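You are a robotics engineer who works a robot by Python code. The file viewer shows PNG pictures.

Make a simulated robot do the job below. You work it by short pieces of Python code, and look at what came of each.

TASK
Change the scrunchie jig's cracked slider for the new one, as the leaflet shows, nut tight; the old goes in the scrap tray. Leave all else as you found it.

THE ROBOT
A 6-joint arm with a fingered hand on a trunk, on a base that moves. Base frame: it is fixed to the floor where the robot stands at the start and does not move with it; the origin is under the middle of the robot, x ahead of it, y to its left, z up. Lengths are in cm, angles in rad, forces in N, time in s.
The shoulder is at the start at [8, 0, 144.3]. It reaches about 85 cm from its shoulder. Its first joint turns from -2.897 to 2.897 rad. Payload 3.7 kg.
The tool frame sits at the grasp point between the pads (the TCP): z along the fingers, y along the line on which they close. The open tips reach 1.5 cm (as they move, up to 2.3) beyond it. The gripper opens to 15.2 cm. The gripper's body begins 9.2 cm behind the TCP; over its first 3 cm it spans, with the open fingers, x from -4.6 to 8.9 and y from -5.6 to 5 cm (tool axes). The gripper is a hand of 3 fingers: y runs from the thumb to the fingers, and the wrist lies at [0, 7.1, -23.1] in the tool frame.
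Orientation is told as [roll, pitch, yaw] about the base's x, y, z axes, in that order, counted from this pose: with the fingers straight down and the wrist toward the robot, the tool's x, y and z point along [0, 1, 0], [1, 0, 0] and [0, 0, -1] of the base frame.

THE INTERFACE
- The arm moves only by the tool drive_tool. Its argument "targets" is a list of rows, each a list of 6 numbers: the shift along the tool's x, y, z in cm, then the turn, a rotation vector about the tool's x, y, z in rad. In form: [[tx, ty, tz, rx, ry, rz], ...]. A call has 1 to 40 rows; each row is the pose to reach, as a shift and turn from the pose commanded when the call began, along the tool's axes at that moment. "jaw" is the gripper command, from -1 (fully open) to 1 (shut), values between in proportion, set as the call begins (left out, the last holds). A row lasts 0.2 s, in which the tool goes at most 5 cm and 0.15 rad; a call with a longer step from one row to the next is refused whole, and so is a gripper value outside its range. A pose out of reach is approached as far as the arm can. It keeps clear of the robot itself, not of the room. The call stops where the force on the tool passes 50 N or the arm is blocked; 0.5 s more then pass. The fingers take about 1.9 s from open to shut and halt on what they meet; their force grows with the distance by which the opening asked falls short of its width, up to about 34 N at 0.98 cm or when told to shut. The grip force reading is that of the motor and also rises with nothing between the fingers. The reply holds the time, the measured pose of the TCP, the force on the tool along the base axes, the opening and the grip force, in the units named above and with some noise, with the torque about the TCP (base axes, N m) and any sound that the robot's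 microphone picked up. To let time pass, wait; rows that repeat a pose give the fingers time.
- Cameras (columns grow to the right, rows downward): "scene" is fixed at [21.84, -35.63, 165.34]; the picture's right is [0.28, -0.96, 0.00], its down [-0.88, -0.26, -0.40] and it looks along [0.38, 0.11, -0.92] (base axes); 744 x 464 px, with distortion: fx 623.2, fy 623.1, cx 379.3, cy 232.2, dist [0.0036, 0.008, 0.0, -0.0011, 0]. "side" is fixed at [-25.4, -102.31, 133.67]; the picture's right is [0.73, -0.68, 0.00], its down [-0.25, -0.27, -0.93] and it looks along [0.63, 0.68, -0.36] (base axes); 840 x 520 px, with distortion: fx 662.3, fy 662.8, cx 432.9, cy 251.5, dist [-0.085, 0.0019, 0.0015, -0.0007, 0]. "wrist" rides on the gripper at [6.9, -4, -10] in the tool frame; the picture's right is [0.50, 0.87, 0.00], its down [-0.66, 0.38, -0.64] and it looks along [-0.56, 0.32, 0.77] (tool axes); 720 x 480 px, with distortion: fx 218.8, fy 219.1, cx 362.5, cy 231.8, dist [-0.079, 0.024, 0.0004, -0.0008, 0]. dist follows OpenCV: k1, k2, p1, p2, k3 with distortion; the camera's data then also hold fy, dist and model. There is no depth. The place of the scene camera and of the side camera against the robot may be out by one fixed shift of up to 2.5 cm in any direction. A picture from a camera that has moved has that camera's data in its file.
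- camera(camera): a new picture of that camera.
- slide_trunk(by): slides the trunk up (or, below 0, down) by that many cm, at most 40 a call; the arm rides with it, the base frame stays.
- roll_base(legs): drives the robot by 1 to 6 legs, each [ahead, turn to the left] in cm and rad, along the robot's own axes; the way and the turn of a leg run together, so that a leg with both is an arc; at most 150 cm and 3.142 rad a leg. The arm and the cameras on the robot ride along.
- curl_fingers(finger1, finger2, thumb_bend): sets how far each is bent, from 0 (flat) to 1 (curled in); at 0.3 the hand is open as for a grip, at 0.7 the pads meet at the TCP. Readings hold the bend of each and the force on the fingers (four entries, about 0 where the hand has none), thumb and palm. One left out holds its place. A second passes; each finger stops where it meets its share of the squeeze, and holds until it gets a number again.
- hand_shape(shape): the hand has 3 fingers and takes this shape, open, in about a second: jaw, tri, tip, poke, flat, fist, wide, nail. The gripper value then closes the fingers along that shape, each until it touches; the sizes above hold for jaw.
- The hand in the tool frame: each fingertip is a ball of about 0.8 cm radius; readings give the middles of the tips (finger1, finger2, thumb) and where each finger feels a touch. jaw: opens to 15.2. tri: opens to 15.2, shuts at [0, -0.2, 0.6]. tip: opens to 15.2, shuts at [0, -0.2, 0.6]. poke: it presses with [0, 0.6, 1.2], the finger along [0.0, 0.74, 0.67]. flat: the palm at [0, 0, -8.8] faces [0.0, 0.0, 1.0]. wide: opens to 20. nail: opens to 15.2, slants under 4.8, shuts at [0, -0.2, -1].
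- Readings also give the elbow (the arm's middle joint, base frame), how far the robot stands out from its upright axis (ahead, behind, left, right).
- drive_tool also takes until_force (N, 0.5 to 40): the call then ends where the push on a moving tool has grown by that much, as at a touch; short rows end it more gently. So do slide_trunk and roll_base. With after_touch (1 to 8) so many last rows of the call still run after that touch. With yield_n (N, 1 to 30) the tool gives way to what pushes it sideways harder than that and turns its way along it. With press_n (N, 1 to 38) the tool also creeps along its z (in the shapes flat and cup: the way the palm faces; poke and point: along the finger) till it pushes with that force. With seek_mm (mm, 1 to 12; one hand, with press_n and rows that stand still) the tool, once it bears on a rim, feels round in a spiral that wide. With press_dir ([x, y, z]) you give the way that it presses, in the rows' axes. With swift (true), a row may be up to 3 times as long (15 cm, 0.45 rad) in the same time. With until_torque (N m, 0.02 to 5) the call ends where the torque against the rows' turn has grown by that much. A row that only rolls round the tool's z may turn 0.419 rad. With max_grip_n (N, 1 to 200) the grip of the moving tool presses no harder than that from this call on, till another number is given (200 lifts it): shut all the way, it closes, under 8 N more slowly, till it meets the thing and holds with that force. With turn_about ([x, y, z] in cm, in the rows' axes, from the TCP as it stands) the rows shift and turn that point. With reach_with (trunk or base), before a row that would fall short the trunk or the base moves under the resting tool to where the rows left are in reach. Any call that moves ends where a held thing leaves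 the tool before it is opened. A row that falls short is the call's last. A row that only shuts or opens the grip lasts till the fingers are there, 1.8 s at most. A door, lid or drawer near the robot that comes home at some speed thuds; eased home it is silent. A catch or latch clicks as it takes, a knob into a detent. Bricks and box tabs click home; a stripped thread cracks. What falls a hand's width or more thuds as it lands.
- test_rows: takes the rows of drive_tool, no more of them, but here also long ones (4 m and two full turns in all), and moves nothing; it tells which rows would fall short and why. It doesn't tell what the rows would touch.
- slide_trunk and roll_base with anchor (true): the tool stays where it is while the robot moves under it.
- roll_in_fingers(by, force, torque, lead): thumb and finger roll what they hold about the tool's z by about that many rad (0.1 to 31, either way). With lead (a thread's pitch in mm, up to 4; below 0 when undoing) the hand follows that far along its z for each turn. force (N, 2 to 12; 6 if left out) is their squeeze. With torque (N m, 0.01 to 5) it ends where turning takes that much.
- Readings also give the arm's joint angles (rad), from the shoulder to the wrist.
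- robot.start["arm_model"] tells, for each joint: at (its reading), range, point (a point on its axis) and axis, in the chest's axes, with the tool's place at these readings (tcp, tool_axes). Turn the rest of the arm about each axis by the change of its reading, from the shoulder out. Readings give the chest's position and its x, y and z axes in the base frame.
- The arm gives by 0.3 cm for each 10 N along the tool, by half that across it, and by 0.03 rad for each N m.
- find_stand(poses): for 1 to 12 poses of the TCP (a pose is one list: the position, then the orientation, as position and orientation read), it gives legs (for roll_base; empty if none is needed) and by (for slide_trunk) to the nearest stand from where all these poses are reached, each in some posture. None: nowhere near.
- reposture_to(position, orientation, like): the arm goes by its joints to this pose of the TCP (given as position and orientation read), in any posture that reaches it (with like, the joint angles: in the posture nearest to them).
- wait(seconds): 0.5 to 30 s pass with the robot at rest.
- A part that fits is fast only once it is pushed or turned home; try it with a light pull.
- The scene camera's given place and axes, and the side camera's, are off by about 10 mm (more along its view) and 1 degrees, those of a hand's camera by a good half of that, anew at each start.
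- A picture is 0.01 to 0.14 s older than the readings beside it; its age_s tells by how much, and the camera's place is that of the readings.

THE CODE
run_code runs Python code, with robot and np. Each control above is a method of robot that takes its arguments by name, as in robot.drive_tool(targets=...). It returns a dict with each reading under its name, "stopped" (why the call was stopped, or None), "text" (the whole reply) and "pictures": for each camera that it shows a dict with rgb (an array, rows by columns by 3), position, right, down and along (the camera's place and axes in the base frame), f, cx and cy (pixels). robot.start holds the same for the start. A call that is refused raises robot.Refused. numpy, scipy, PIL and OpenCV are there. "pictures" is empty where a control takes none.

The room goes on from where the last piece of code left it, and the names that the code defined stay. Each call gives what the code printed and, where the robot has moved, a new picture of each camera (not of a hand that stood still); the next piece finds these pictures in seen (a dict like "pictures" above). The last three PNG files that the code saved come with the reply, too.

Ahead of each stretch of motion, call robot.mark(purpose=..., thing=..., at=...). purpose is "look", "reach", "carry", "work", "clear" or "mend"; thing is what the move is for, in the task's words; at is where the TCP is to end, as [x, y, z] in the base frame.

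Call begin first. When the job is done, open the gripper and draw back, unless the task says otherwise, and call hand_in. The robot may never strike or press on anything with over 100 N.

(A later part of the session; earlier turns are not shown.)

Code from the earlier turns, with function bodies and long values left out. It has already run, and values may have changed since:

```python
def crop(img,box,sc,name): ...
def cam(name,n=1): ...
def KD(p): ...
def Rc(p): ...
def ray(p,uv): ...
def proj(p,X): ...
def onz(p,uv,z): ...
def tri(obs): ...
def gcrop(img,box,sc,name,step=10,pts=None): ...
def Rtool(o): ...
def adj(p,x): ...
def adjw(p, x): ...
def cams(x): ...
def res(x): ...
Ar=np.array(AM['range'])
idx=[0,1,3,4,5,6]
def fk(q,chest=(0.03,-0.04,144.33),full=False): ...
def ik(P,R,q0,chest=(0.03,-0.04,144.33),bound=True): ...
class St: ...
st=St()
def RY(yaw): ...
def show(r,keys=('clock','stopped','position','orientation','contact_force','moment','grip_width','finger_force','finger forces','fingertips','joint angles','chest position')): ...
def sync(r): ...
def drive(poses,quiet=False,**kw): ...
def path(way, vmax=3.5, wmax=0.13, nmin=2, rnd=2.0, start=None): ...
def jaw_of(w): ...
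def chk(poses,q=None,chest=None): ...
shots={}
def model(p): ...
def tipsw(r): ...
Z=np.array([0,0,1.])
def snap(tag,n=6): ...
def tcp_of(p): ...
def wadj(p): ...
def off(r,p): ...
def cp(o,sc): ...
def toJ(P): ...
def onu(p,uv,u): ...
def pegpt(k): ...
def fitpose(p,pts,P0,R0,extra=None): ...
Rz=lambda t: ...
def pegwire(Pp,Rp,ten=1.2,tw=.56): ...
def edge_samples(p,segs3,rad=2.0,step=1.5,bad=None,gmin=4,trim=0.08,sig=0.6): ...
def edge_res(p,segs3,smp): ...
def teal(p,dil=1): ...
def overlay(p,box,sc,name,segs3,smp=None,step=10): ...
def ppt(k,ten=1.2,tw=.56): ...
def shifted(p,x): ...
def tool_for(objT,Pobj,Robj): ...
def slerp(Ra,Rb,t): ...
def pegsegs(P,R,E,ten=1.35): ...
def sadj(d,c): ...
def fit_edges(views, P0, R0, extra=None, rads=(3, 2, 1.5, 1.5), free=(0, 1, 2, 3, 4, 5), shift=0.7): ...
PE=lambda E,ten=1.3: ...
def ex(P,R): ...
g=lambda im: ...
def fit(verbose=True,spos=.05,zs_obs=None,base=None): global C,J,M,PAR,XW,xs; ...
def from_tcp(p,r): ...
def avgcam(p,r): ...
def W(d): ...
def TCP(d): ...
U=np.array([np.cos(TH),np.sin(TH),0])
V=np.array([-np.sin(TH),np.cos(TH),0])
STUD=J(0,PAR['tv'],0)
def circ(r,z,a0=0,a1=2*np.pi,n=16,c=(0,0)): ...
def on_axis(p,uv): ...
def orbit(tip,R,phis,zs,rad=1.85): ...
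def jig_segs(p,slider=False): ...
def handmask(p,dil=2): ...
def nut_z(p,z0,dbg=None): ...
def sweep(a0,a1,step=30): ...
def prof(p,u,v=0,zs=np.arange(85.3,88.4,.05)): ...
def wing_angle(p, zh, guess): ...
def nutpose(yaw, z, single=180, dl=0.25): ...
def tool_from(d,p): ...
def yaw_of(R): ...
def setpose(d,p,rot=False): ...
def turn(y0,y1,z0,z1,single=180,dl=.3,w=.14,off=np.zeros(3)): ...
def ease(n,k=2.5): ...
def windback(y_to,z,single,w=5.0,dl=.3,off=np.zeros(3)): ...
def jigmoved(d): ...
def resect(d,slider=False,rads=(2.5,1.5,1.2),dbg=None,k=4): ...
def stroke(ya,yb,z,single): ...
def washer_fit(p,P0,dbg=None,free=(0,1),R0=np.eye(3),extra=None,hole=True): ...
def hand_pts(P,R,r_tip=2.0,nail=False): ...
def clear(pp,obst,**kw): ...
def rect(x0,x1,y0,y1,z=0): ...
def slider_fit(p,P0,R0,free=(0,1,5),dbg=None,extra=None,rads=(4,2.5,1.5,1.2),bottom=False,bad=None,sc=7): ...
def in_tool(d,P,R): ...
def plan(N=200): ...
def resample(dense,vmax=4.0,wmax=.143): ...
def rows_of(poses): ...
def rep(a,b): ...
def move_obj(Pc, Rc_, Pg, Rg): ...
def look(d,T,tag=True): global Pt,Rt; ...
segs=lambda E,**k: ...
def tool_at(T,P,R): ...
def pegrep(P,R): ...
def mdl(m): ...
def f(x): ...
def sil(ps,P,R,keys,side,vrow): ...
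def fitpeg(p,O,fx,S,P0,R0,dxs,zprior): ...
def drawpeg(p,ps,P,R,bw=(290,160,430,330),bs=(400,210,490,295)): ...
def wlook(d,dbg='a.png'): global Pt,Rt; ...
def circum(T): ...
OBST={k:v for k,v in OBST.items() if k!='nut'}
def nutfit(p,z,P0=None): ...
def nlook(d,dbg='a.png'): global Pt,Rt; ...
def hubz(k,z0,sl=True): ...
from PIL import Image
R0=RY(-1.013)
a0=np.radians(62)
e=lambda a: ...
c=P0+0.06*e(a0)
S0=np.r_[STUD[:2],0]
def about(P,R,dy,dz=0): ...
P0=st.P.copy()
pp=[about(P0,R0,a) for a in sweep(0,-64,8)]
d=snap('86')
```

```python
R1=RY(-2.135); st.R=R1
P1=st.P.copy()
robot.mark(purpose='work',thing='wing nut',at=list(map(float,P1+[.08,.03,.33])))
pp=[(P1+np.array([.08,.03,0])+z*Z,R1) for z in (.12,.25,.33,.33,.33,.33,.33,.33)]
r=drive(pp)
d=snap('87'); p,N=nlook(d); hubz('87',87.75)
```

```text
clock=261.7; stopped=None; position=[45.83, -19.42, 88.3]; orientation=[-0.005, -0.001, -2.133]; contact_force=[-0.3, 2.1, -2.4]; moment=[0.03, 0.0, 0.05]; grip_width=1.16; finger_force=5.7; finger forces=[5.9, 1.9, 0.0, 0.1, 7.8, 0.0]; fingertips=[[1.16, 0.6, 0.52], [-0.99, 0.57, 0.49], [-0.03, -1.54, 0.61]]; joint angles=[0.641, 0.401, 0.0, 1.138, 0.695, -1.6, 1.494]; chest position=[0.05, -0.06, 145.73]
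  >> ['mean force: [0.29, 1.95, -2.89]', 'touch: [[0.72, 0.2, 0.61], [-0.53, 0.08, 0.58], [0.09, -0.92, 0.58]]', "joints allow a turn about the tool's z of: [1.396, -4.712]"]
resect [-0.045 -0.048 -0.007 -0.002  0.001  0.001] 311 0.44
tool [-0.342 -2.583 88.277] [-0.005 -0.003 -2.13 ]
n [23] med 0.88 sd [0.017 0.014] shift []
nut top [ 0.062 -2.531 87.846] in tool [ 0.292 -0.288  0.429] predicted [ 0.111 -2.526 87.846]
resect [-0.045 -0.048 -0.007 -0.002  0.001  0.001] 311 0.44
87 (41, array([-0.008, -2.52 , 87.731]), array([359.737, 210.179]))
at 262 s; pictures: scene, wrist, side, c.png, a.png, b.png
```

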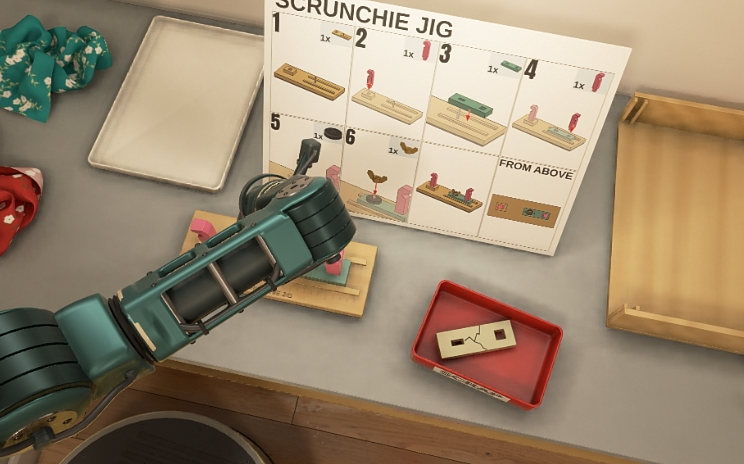

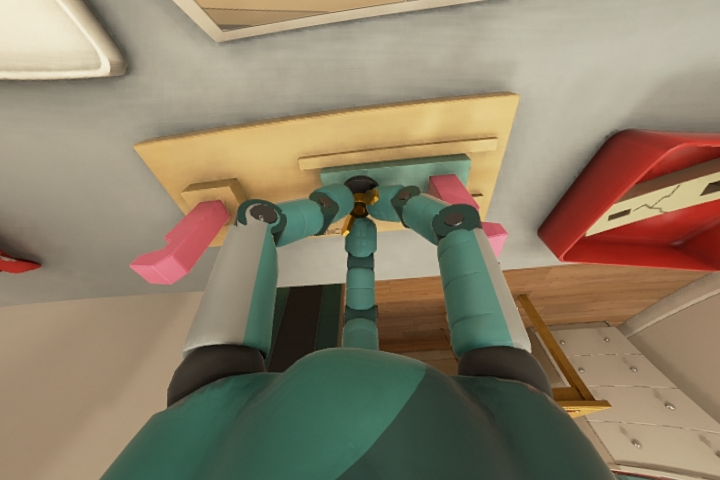

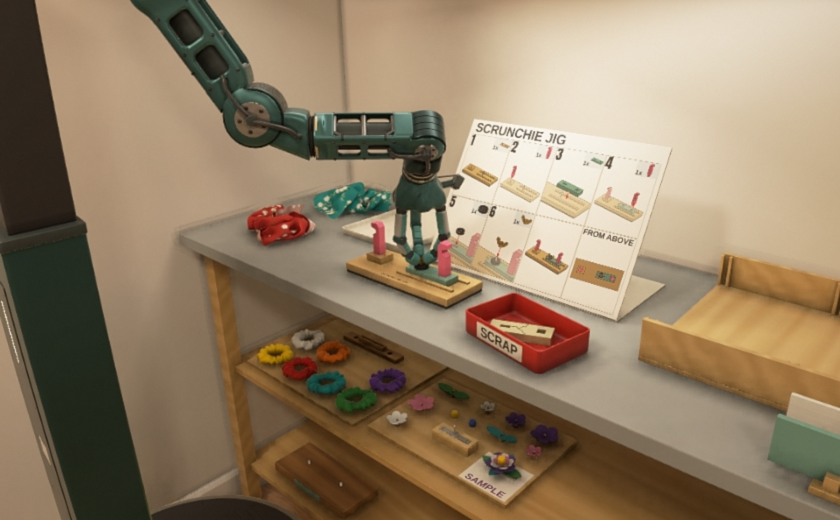

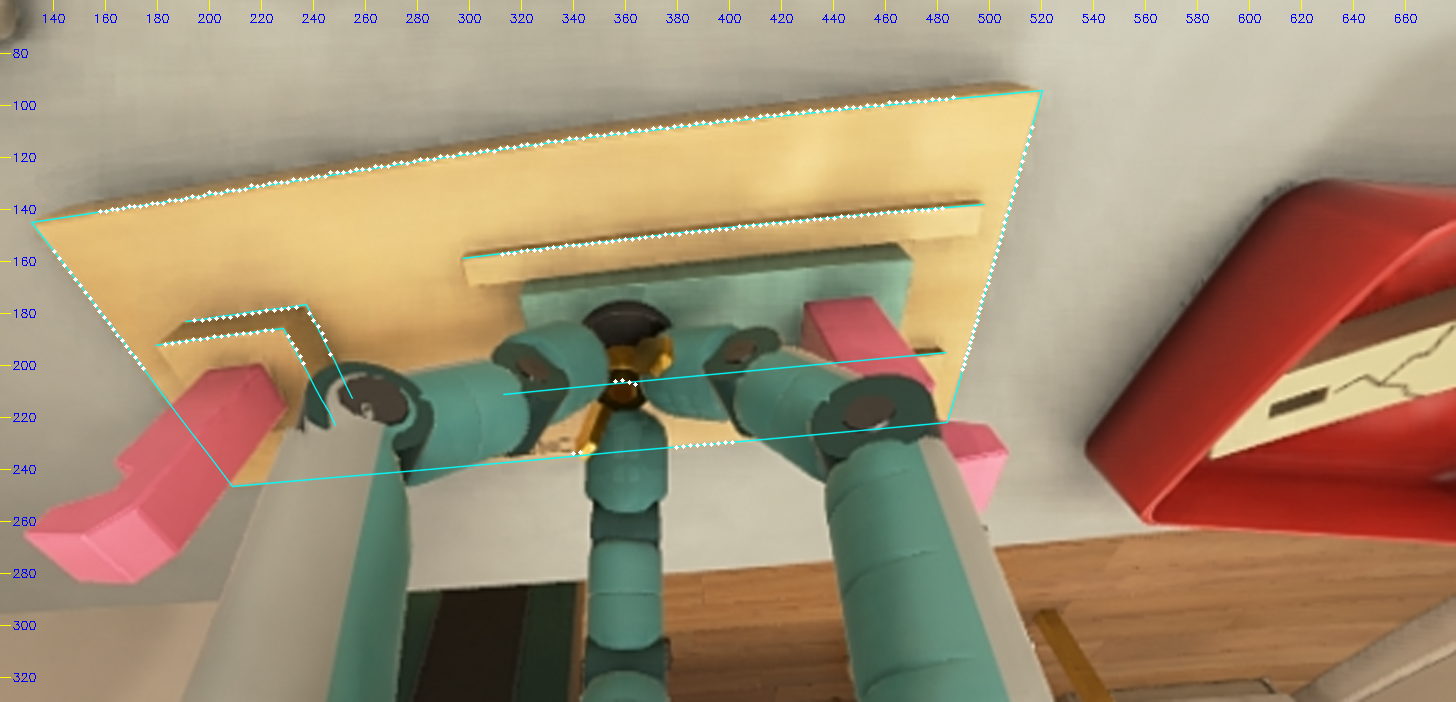

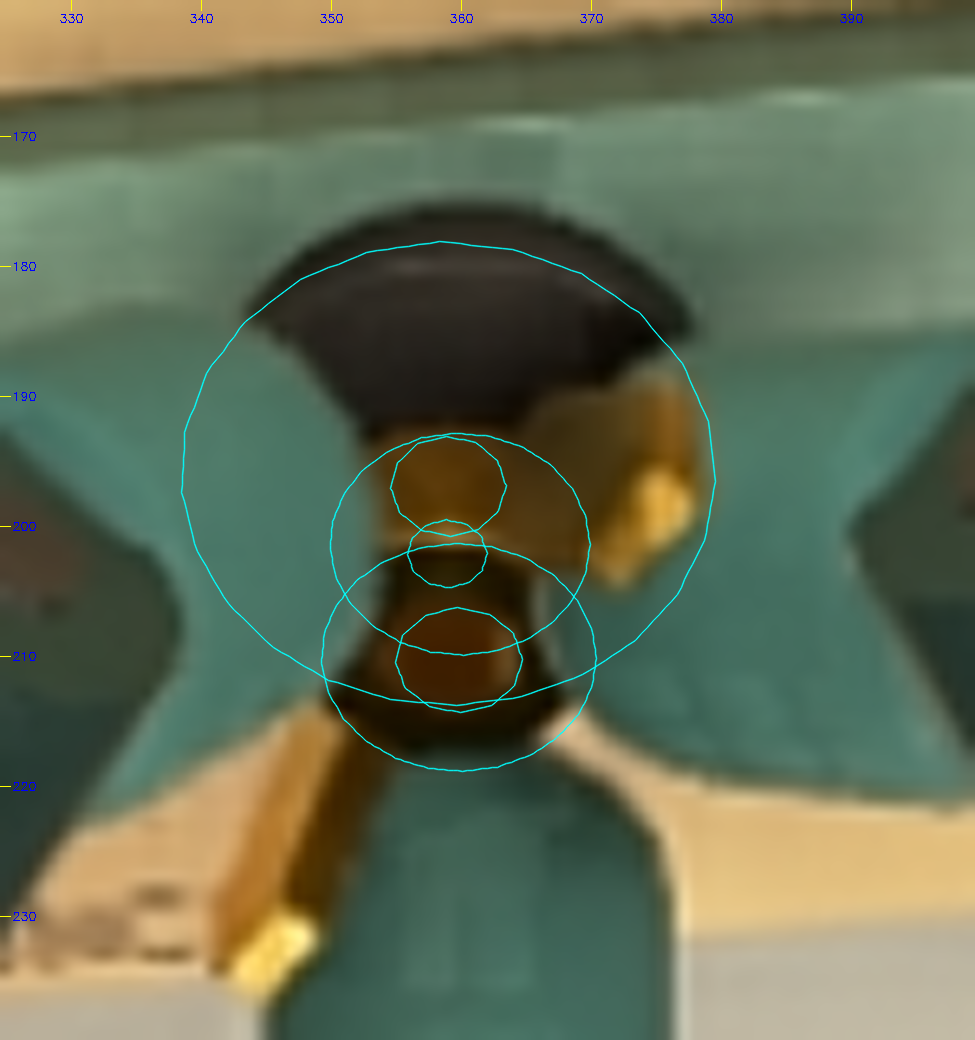

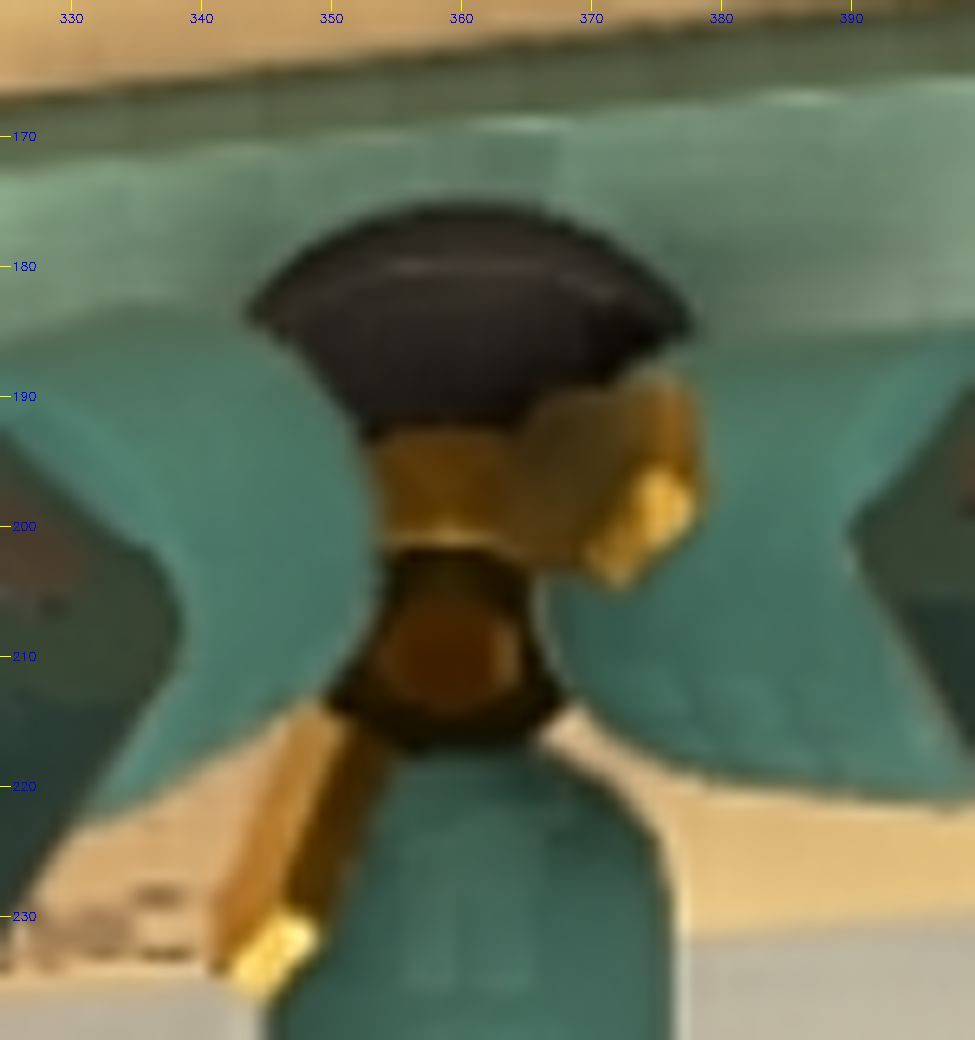

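```python
for k in shots:
    r_=shots[k].get('r')
    if r_ and int(k.rstrip('b'))<26: print(k,r_['clock'],r_['position'],np.round(np.degrees(r_['orientation'][2])),r_['grip_width'],r_['fingertips'],r_['contact_force'])
print(Ar)
```

```text
1 3.6 [46.39, -25.65, 95.45] 65.0 4.96 [[2.82, 1.61, 0.57], [-2.77, 1.57, 0.6], [-0.05, -3.31, 0.66]] [0.2, 0.2, 0.4]
2 5.4 [46.41, -24.95, 88.29] 65.0 3.98 [[2.44, 1.43, 0.62], [-2.41, 1.37, 0.64], [0.03, -2.77, 0.65]] [-0.1, 0.1, 0.2]
3 7.5 [46.39, -24.97, 88.27] 65.0 1.68 [[1.52, 0.89, 0.55], [-1.56, 0.87, 0.61], [0.07, -1.3, 0.44]] [-0.9, -1.1, 0.2]
4 9.8 [46.46, -24.99, 91.25] 65.0 1.73 [[1.35, 0.79, 0.42], [-1.41, 0.78, 0.48], [0.02, -0.89, 0.34]] [0.5, 1.3, 0.2]
5 13.3 [43.45, 2.44, 86.7] 125.0 1.65 [[1.22, 0.69, 0.43], [-1.29, 0.8, 0.35], [0.02, -0.93, 0.37]] [-0.9, 0.0, -0.4]
6 16.4 [43.4, 2.46, 85.47] 126.0 1.6 [[1.23, 0.83, 0.39], [-1.29, 0.8, 0.35], [0.02, -0.93, 0.37]] [0.9, -0.2, 0.7]
7 17.3 [43.41, 2.45, 85.46] 126.0 1.73 [[1.23, 0.83, 0.39], [-1.29, 0.8, 0.35], [0.02, -0.93, 0.37]] [-0.7, -0.2, -0.3]
8 18.8 [43.41, 2.46, 85.46] 126.0 1.73 [[1.23, 0.83, 0.39], [-1.29, 0.8, 0.35], [0.02, -0.93, 0.37]] [-0.1, 0.0, 1.2]
9 20.3 [43.41, 2.45, 85.43] 126.0 4.68 [[2.71, 1.58, 0.65], [-2.75, 1.62, 0.65], [-0.06, -3.15, 0.61]] [0.3, 0.3, 0.2]
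10 24.9 [45.93, -19.47, 90.54] 65.0 4.72 [[2.71, 1.58, 0.65], [-2.75, 1.62, 0.65], [-0.06, -3.15, 0.61]] [-0.4, -0.7, -1.0]
11 26.7 [45.94, -19.36, 87.5] 65.0 4.72 [[2.71, 1.58, 0.65], [-2.75, 1.62, 0.65], [-0.06, -3.15, 0.61]] [0.8, 0.9, 0.0]
12 28.6 [45.89, -19.45, 87.61] 65.0 1.7 [[1.26, 0.81, 0.63], [-1.52, 0.91, 0.48], [0.0, -1.53, 0.61]] [-1.2, 0.3, 2.3]
13 63.9 [46.52, -19.39, 87.87] 55.0 2.26 [[1.54, 0.99, 0.66], [-1.13, 0.64, 0.34], [0.02, -1.91, 0.44]] [0.0, -1.3, 0.6]
14 66.2 [43.7, -20.59, 88.09] 65.0 6.94 [[3.72, 2.23, 0.66], [-3.74, 2.1, 0.52], [-0.03, -4.28, 0.55]] [0.1, 0.8, 0.5]
15 69.3 [40.19, -18.41, 88.18] 65.0 6.88 [[3.72, 2.23, 0.66], [-3.66, 2.16, 0.57], [-0.03, -4.28, 0.55]] [0.5, 1.1, 1.5]
16 74.0 [43.46, -20.53, 88.41] 65.0 7.18 [[3.72, 2.23, 0.66], [-4.1, 2.42, 0.69], [-0.03, -4.28, 0.55]] [-0.1, -2.1, 0.2]
17 78.2 [40.97, -17.92, 88.34] 65.0 7.06 [[3.72, 2.23, 0.66], [-3.81, 2.16, 0.56], [-0.03, -4.28, 0.55]] [1.0, 1.2, -1.0]
18 80.0 [46.28, -19.01, 87.96] 65.0 7.0 [[3.72, 2.23, 0.66], [-3.69, 2.2, 0.62], [-0.03, -4.28, 0.55]] [-0.1, -0.6, 0.0]
19 83.1 [46.04, -19.06, 88.06] 57.0 0.96 [[0.94, 0.55, 0.68], [-1.1, 0.55, 0.67], [0.03, -1.51, 0.6]] [0.5, 1.9, -0.4]
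20 87.2 [45.64, -19.21, 88.22] 141.0 0.91 [[0.94, 0.55, 0.68], [-1.05, 0.54, 0.58], [0.02, -1.69, 0.71]] [1.2, -2.2, -3.8]
21 91.6 [45.91, -19.22, 88.17] 20.0 4.98 [[2.91, 1.71, 0.72], [-2.89, 1.73, 0.59], [0.0, -3.34, 0.6]] [1.1, -0.3, -0.4]
22 98.8 [45.94, -19.6, 88.48] 141.0 0.67 [[0.93, 0.54, 0.62], [-1.52, 0.8, 0.62], [-0.01, -1.0, 0.59]] [0.7, -0.4, -0.4]
23 101.3 [36.38, -19.51, 84.47] 135.0 0.67 [[0.93, 0.54, 0.62], [-1.51, 0.96, 0.72], [-0.02, -1.09, 0.57]] [0.0, 0.4, -0.1]
24 104.7 [36.56, -19.46, 83.84] 135.0 5.04 [[2.69, 1.59, 0.66], [-2.95, 1.63, 0.6], [-0.03, -3.28, 0.61]] [0.4, 0.8, -0.7]
25 107.4 [46.05, -19.58, 87.38] 95.0 4.31 [[2.54, 1.51, 0.58], [-2.6, 1.44, 0.64], [-0.08, -3.02, 0.53]] [-0.4, 0.6, -0.7]
[[-2.862  2.862]
 [-1.152  2.164]
 [ 0.     0.   ]
 [ 0.035  2.566]
 [-2.862  2.862]
 [-2.007  0.96 ]
 [-3.002  3.002]]
at 262 s; pictures: none, as the robot has not moved
```

```python
def tipv(name,rt):
    a_={'f1':30,'f2':150,'th':270}[name]; return np.array([rt*np.cos(np.radians(a_)),rt*np.sin(np.radians(a_)),.6])
q0=np.array(st.r['joint angles']);ch=st.r['chest position']
for name,yaws in (('f1',(-40,-47,-55,-63,-70,-80)),('th',(-165,-175,-185)),('f2',(-105,-115,-125))):
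  for y in yaws:
    for rt in (3.0,3.6,4.3):
        R=RY(np.radians(y));pp=orbit(tipv(name,rt),R,np.radians(np.arange(0,360,30)),[87.8]*12,1.7)
        qs=[];q=q0.copy()
        for P,R_ in pp[::3]:
            q,e_=ik(P,R_,q,ch,bound=False);qs.append(q[idx])
        qs=np.array(qs)
        print(name,y,rt,clear(pp,OBST,r_tip=rt),'J3',qs[:,2].min().round(2),'J5',qs[:,4].min().round(2),'J6',qs[:,5].max().round(2))
print(wing_angle(p,87.68,-40))
```

```text
f1 -40 3.0 {'fixed peg': 5.7, 'hook peg': -0.0, 'leaflet': 8.2} J3 0.59 J5 -2.13 J6 0.2
f1 -40 3.6 {'fixed peg': 5.7, 'hook peg': 0.5, 'leaflet': 8.2} J3 0.64 J5 -2.14 J6 0.2
f1 -40 4.3 {'fixed peg': 5.7, 'hook peg': 1.1, 'leaflet': 8.2} J3 0.7 J5 -2.16 J6 0.18
f1 -47 3.0 {'fixed peg': 5.3, 'hook peg': 0.6, 'leaflet': 8.1} J3 0.65 J5 -2.13 J6 0.33
f1 -47 3.6 {'fixed peg': 5.7, 'hook peg': 1.1, 'leaflet': 8.1} J3 0.71 J5 -2.14 J6 0.33
f1 -47 4.3 {'fixed peg': 5.7, 'hook peg': 1.5, 'leaflet': 8.1} J3 0.76 J5 -2.16 J6 0.32
f1 -55 3.0 {'fixed peg': 4.3, 'hook peg': 1.3, 'leaflet': 8.1} J3 0.73 J5 -2.12 J6 0.48
f1 -55 3.6 {'fixed peg': 4.6, 'hook peg': 1.5, 'leaflet': 8.1} J3 0.78 J5 -2.14 J6 0.48
f1 -55 4.3 {'fixed peg': 5.0, 'hook peg': 1.5, 'leaflet': 8.1} J3 0.83 J5 -2.15 J6 0.47
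f1 -63 3.0 {'fixed peg': 3.3, 'hook peg': 1.5, 'leaflet': 8.1} J3 0.8 J5 -2.1 J6 0.63
f1 -63 3.6 {'fixed peg': 3.5, 'hook peg': 1.5, 'leaflet': 8.1} J3 0.85 J5 -2.12 J6 0.63
f1 -63 4.3 {'fixed peg': 3.8, 'hook peg': 1.5, 'leaflet': 8.1} J3 0.9 J5 -2.13 J6 0.62
f1 -70 3.0 {'fixed peg': 2.4, 'hook peg': 1.3, 'leaflet': 8.2} J3 0.86 J5 -2.07 J6 0.75
f1 -70 3.6 {'fixed peg': 2.5, 'hook peg': 1.3, 'leaflet': 8.2} J3 0.9 J5 -2.09 J6 0.75
f1 -70 4.3 {'fixed peg': 2.7, 'hook peg': 1.3, 'leaflet': 8.2} J3 0.95 J5 -2.11 J6 0.76
f1 -80 3.0 {'fixed peg': 1.1, 'hook peg': 1.0, 'leaflet': 8.2} J3 0.94 J5 -2.02 J6 0.93
f1 -80 3.6 {'fixed peg': 1.1, 'hook peg': 1.0, 'leaflet': 8.2} J3 0.98 J5 -2.03 J6 0.93
f1 -80 4.3 {'fixed peg': 1.1, 'hook peg': 1.0, 'leaflet': 8.2} J3 1.03 J5 -2.05 J6 0.94
th -165 3.0 {'fixed peg': 5.6, 'hook peg': 0.4, 'leaflet': 8.1} J3 1.43 J5 -1.27 J6 2.19
th -165 3.6 {'fixed peg': 6.0, 'hook peg': 0.9, 'leaflet': 8.1} J3 1.44 J5 -1.28 J6 2.18
th -165 4.3 {'fixed peg': 6.6, 'hook peg': 1.5, 'leaflet': 8.1} J3 1.46 J5 -1.29 J6 2.16
th -175 3.0 {'fixed peg': 4.3, 'hook peg': 1.3, 'leaflet': 8.1} J3 1.48 J5 -1.17 J6 2.39
th -175 3.6 {'fixed peg': 4.6, 'hook peg': 1.5, 'leaflet': 8.1} J3 1.5 J5 -1.18 J6 2.38
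th -175 4.3 {'fixed peg': 5.0, 'hook peg': 1.5, 'leaflet': 8.1} J3 1.52 J5 -1.19 J6 2.37
th -185 3.0 {'fixed peg': 3.0, 'hook peg': 1.4, 'leaflet': 8.1} J3 1.52 J5 -1.09 J6 2.62
th -185 3.6 {'fixed peg': 3.2, 'hook peg': 1.4, 'leaflet': 8.1} J3 1.54 J5 -1.1 J6 2.61
th -185 4.3 {'fixed peg': 3.5, 'hook peg': 1.4, 'leaflet': 8.1} J3 1.56 J5 -1.1 J6 2.6
f2 -105 3.0 {'fixed peg': 3.1, 'hook peg': 1.4, 'leaflet': 3.5} J3 0.72 J5 -1.71 J6 1.28
f2 -105 3.6 {'fixed peg': 3.2, 'hook peg': 1.4, 'leaflet': 3.0} J3 0.68 J5 -1.69 J6 1.28
f2 -105 4.3 {'fixed peg': 3.5, 'hook peg': 1.4, 'leaflet': 2.3} J3 0.61 J5 -1.67 J6 1.28
f2 -115 3.0 {'fixed peg': 4.4, 'hook peg': 1.2, 'leaflet': 3.3} J3 0.81 J5 -1.63 J6 1.42
f2 -115 3.6 {'fixed peg': 4.7, 'hook peg': 1.5, 'leaflet': 2.8} J3 0.77 J5 -1.61 J6 1.42
f2 -115 4.3 {'fixed peg': 5.1, 'hook peg': 1.5, 'leaflet': 2.2} J3 0.7 J5 -1.59 J6 1.41
f2 -125 3.0 {'fixed peg': 5.6, 'hook peg': 0.4, 'leaflet': 3.5} J3 0.9 J5 -1.54 J6 1.56
f2 -125 3.6 {'fixed peg': 6.1, 'hook peg': 0.9, 'leaflet': 3.0} J3 0.85 J5 -1.53 J6 1.56
f2 -125 4.3 {'fixed peg': 6.6, 'hook peg': 1.5, 'leaflet': 2.3} J3 0.79 J5 -1.51 J6 1.55
(-43, np.float64(0.86))
at 262 s; pictures: none, as the robot has not moved
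```

```python
R2=RY(np.radians(-115));RT=3.5;t2=tipv('f2',RT)
Pc=st.P.copy();Rc=st.R.copy()
Ps=orbit(t2,R2,[np.radians(188)],[88.58],1.75)[0][0]
pre=[(Pc,Rc)]*2
for k,t in enumerate((.0,.1,.3,.55,.8,.95)):
    pre.append((Pc+(Ps-Pc)*t,slerp(Rc,R2,min(1,(k+1)/3))))
ph=np.radians(188)+sweep(0,-(188-137)+38-720,30)
zs=88.58-0.1*(np.radians(188)-ph)/(2*np.pi)
pp=pre+orbit(t2,R2,ph,zs,1.7)
print(len(pp),np.degrees(ph[-1]))
print('pre',[clear([q],OBST,r_tip=rt_) for q,rt_ in zip(pre,(1.5,2.2,3.0,3.5,3.5,3.5,3.5,3.5))])
print('orbit',clear(pp[8:],OBST,r_tip=RT))
print(robot.test_rows(targets=rows_of(pp))['text'])
for (P,R),rt_ in zip(pre,(1.5,2.2,3.0,3.5,3.5,3.5,3.5,3.5)):
    print([np.round(toJ(P+R@tipv(n,rt_))[:2]-[0,-2.46],2) for n in('f1','f2','th')])
# leaflet plane check in the three pictures
Lp=lambda y,z:np.array([55.0-.088*(y+12)+(z-82.2)*.577,y,z])
sg=[(Lp(y,82.2),Lp(y,104)) for y in(-8,-18,-28,-38,-44)]+[(Lp(-8,z),Lp(-44,z)) for z in(82.2,98.5,104)]
overlay(sadj(d,'side'),(400,90,700,330),4,'a.png',sg);overlay(sadj(d,'scene'),(230,0,660,280),3,'b.png',sg)
```

```text
35 -545.0000000000001
pre [{'fixed peg': 5.4, 'hook peg': -0.2, 'leaflet': 7.7}, {'fixed peg': 5.1, 'hook peg': -0.4, 'leaflet': 7.7}, {'fixed peg': 4.6, 'hook peg': -0.3, 'leaflet': 7.7}, {'fixed peg': 4.4, 'hook peg': 0.1, 'leaflet': 7.5}, {'fixed peg': 4.4, 'hook peg': 0.6, 'leaflet': 7.2}, {'fixed peg': 4.7, 'hook peg': 1.0, 'leaflet': 6.9}, {'fixed peg': 5.1, 'hook peg': 1.4, 'leaflet': 6.5}, {'fixed peg': 5.3, 'hook peg': 1.7, 'leaflet': 6.3}]
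orbit {'fixed peg': 4.6, 'hook peg': 1.5, 'leaflet': 3.2}
every row is in reach
fingertips at the last pose, as now bent (base frame): [[48.6, -20.2, 88.3], [46.7, -19.3, 88.3], [48.5, -17.8, 88.2]]
[array([ 0.36, -1.38]), array([-1.7,  0.2]), array([0.7 , 1.19])]
[array([ 0.62, -2.03]), array([-2.4 ,  0.29]), array([1.13, 1.75])]
[array([ 1.05, -2.72]), array([-3.2 ,  0.27]), array([1.51, 2.46])]
[array([ 1.59, -3.13]), array([-3.51,  0.14]), array([1.87, 2.92])]
[array([ 2.12, -3.11]), array([-3.12, -0.06]), array([2.14, 2.95])]
[array([ 2.61, -3.18]), array([-2.63, -0.13]), array([2.64, 2.88])]
[array([ 3.11, -3.24]), array([-2.13, -0.19]), array([3.13, 2.82])]
[array([ 3.41, -3.28]), array([-1.83, -0.23]), array([3.43, 2.78])]
Traceback (most recent call last):
  File "code134", line 19, in <module>
    overlay(sadj(d,'side'),(400,90,700,330),4,'a.png',sg);overlay(sadj(d,'scene'),(230,0,660,280),3,'b.png',sg)
    ~~~~~~~^^^^^^^^^^^^^^^^^^^^^^^^^^^^^^^^^^^^^^^^^^^^^^
  File "code20", line 31, in overlay
    q=proj(p,[A+(B-A)*t for t in np.linspace(0,1,8)])
  File "code2", line 15, in proj
    Xc=(X-p['position'])@Rc(p).T
                         ~~^^^
TypeError: 'numpy.ndarray' object is not callable
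at 262 s; pictures: scene, wrist, side, a.png
```

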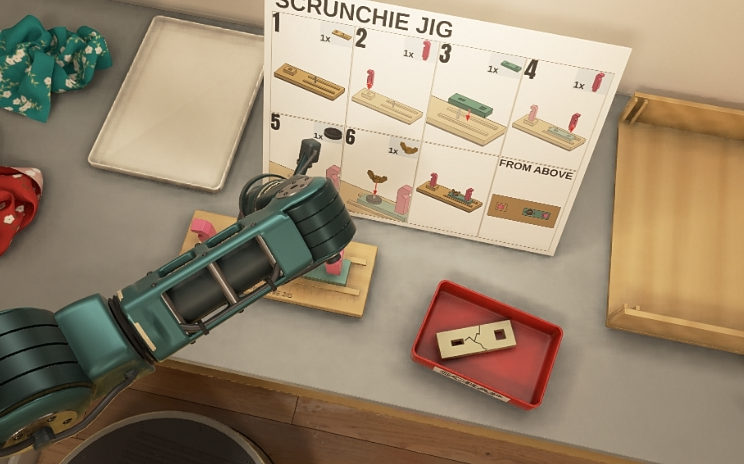

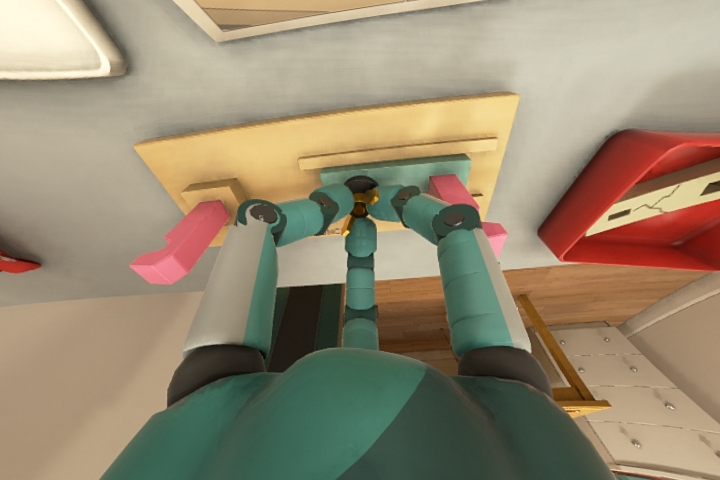

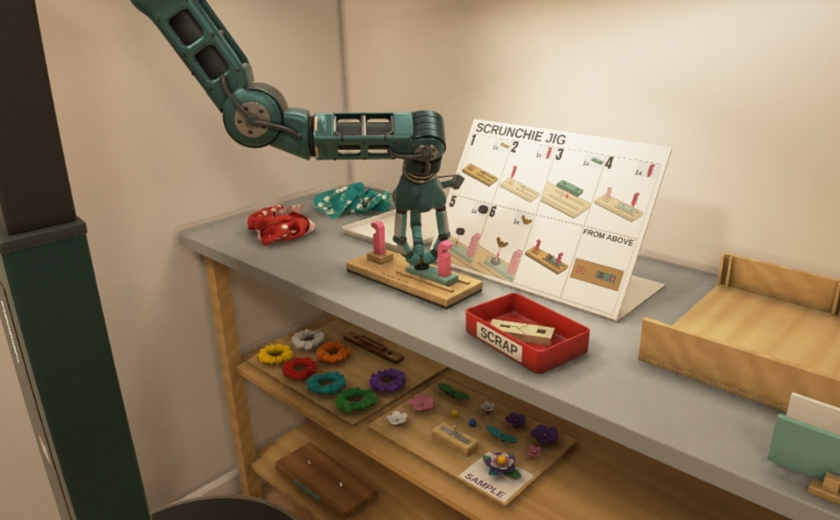

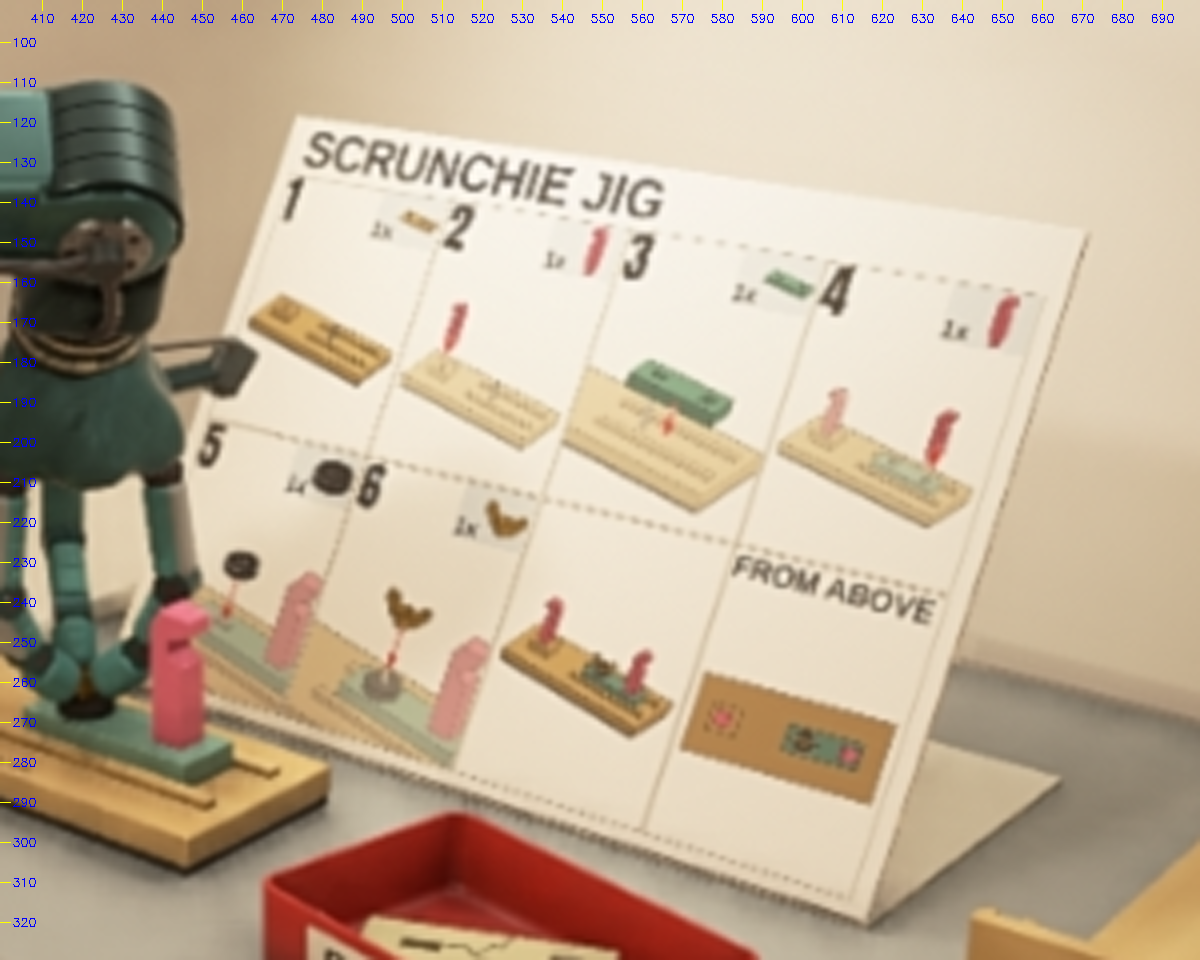

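```python
import linecache
src=linecache.getlines('code2');print([l for l in src if 'def Rc' in l])
for l in src:
    if l.startswith('def Rc'): exec(l)
overlay(sadj(d,'side'),(400,90,700,330),4,'a.png',sg);overlay(sadj(d,'scene'),(230,0,660,280),3,'b.png',sg)
```

```text
["def Rc(p): return np.array([p['right'],p['down'],p['along']],float)\n"]
at 262 s; pictures: a.png, b.png
```

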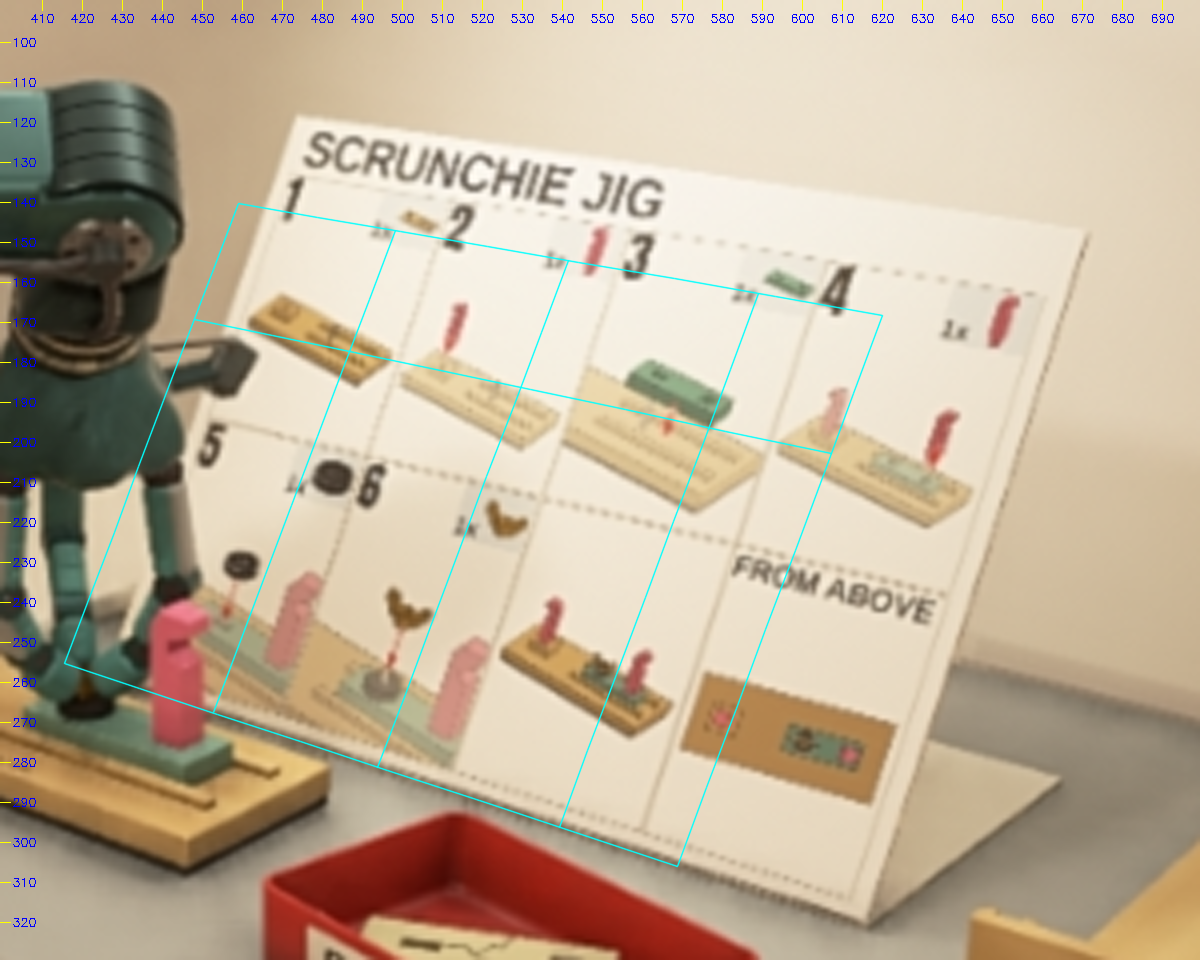

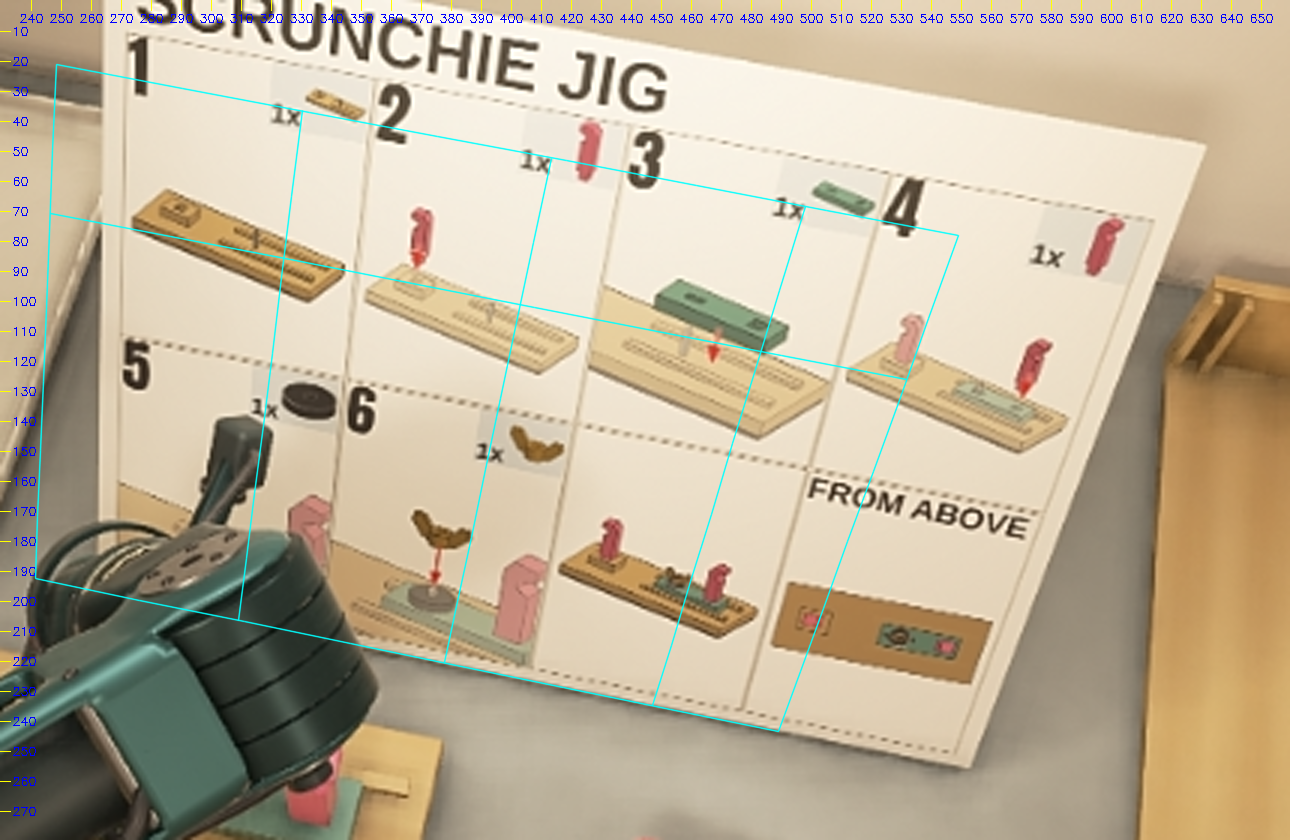

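```python
R2=RY(np.radians(-113));RT=3.5;t2=tipv('f2',RT)
PA=st.P.copy();RA=st.R.copy()
PB=orbit(t2,R2,[np.radians(186)],[88.58],1.75)[0][0]
pre=[(PA,RA)]
for t,s in zip((.04,.12,.28,.5,.75,.93),(.4,.85,1,1,1,1)):
    pre.append((PA+(PB-PA)*t,slerp(RA,R2,s)))
ph=np.radians(186)+sweep(0,-730,30)
zs=88.58-0.1*(np.radians(186)-ph)/(2*np.pi)
pp=pre+orbit(t2,R2,ph,zs,1.7)
print(len(pp),clear(pp[7:],OBST,r_tip=RT))
robot.mark(purpose='work',thing='wing nut',at=list(map(float,pp[-1][0])))
r=drive(pp,jaw=jaw_of(5.45))
PHI=np.degrees(ph[-1]);print(PHI)
d=snap('88')
def wl(d,z0,guess):
    p=resect(d,False);Pt,Rt=tool_from(d,p)
    for n,t in zip(('f1','f2','th'),d['r']['fingertips']):
        X=toJ(Pt+Rt@np.array(t))-[0,-2.46,0];print(n,X,'r',np.hypot(*X[:2]).round(2),'ang',np.degrees(np.arctan2(X[1],X[0])).round())
    a_,sc=wing_angle(p,z0,guess);print('wing',a_,sc)
    S0=np.r_[STUD[:2],0];w_=np.cos(np.radians(a_))*U+np.sin(np.radians(a_))*V
    sg=[(S0+x,S0+y) for x,y in circ(.65,z0,0,2*np.pi,24)+circ(.3,z0,0,2*np.pi,12)+circ(1.39,86.15,0,2*np.pi,24)]+[(S0+s*1.2*w_+(z0+.75)*Z,S0+s*1.83*w_+(z0+.75)*Z) for s in(-1,1)]
    u_,v_=proj(p,[S0+87.2*Z])[0].astype(int);bx=(u_-40,v_-35,u_+40,v_+35)
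    overlay(p,bx,13,'a.png',sg);gcrop(p['rgb'],bx,13,'b.png',10)
    return p
p=wl(d,87.5,(PHI-38+90)%180-90);hubz('88',87.5)
```

```text
34 {'fixed peg': 4.4, 'hook peg': 1.5, 'leaflet': 3.2}
clock=270.4; stopped=None; position=[47.56, -18.96, 88.86]; orientation=[-0.003, -0.002, -1.969]; contact_force=[-1.8, -1.2, -0.6]; moment=[0.03, 0.01, 0.03]; grip_width=5.68; finger_force=0.1; finger forces=[0.1, 1.6, 0.0, 0.0, 0.0, 0.1]; fingertips=[[3.15, 1.8, 0.6], [-3.52, 2.02, 0.71], [-0.02, -3.51, 0.66]]; joint angles=[0.602, 0.487, 0.0, 1.018, 0.681, -1.651, 1.374]; chest position=[-0.08, -0.09, 145.78]
  >> ['touch: [-, [-3.06, 1.59, 0.76], -]', "joints allow a turn about the tool's z of: [1.396, -1.047]"]
-544.0
resect [-0.058 -0.036 -0.01  -0.001  0.001 -0.   ] 275 0.45
f1 [ 3.402 -2.922 88.238] r 4.48 ang -41.0
f2 [-2.588  0.022 88.152] r 2.59 ang 180.0
th [ 3.103  3.255 88.167] r 4.5 ang 46.0
wing -12.0 0.82
resect [-0.058 -0.036 -0.01  -0.001  0.001 -0.   ] 275 0.45
88 (63, array([-0.003, -2.408, 87.548]), array([361.789, 225.515]))
at 270 s; pictures: scene, wrist, side, a.png, b.png
```

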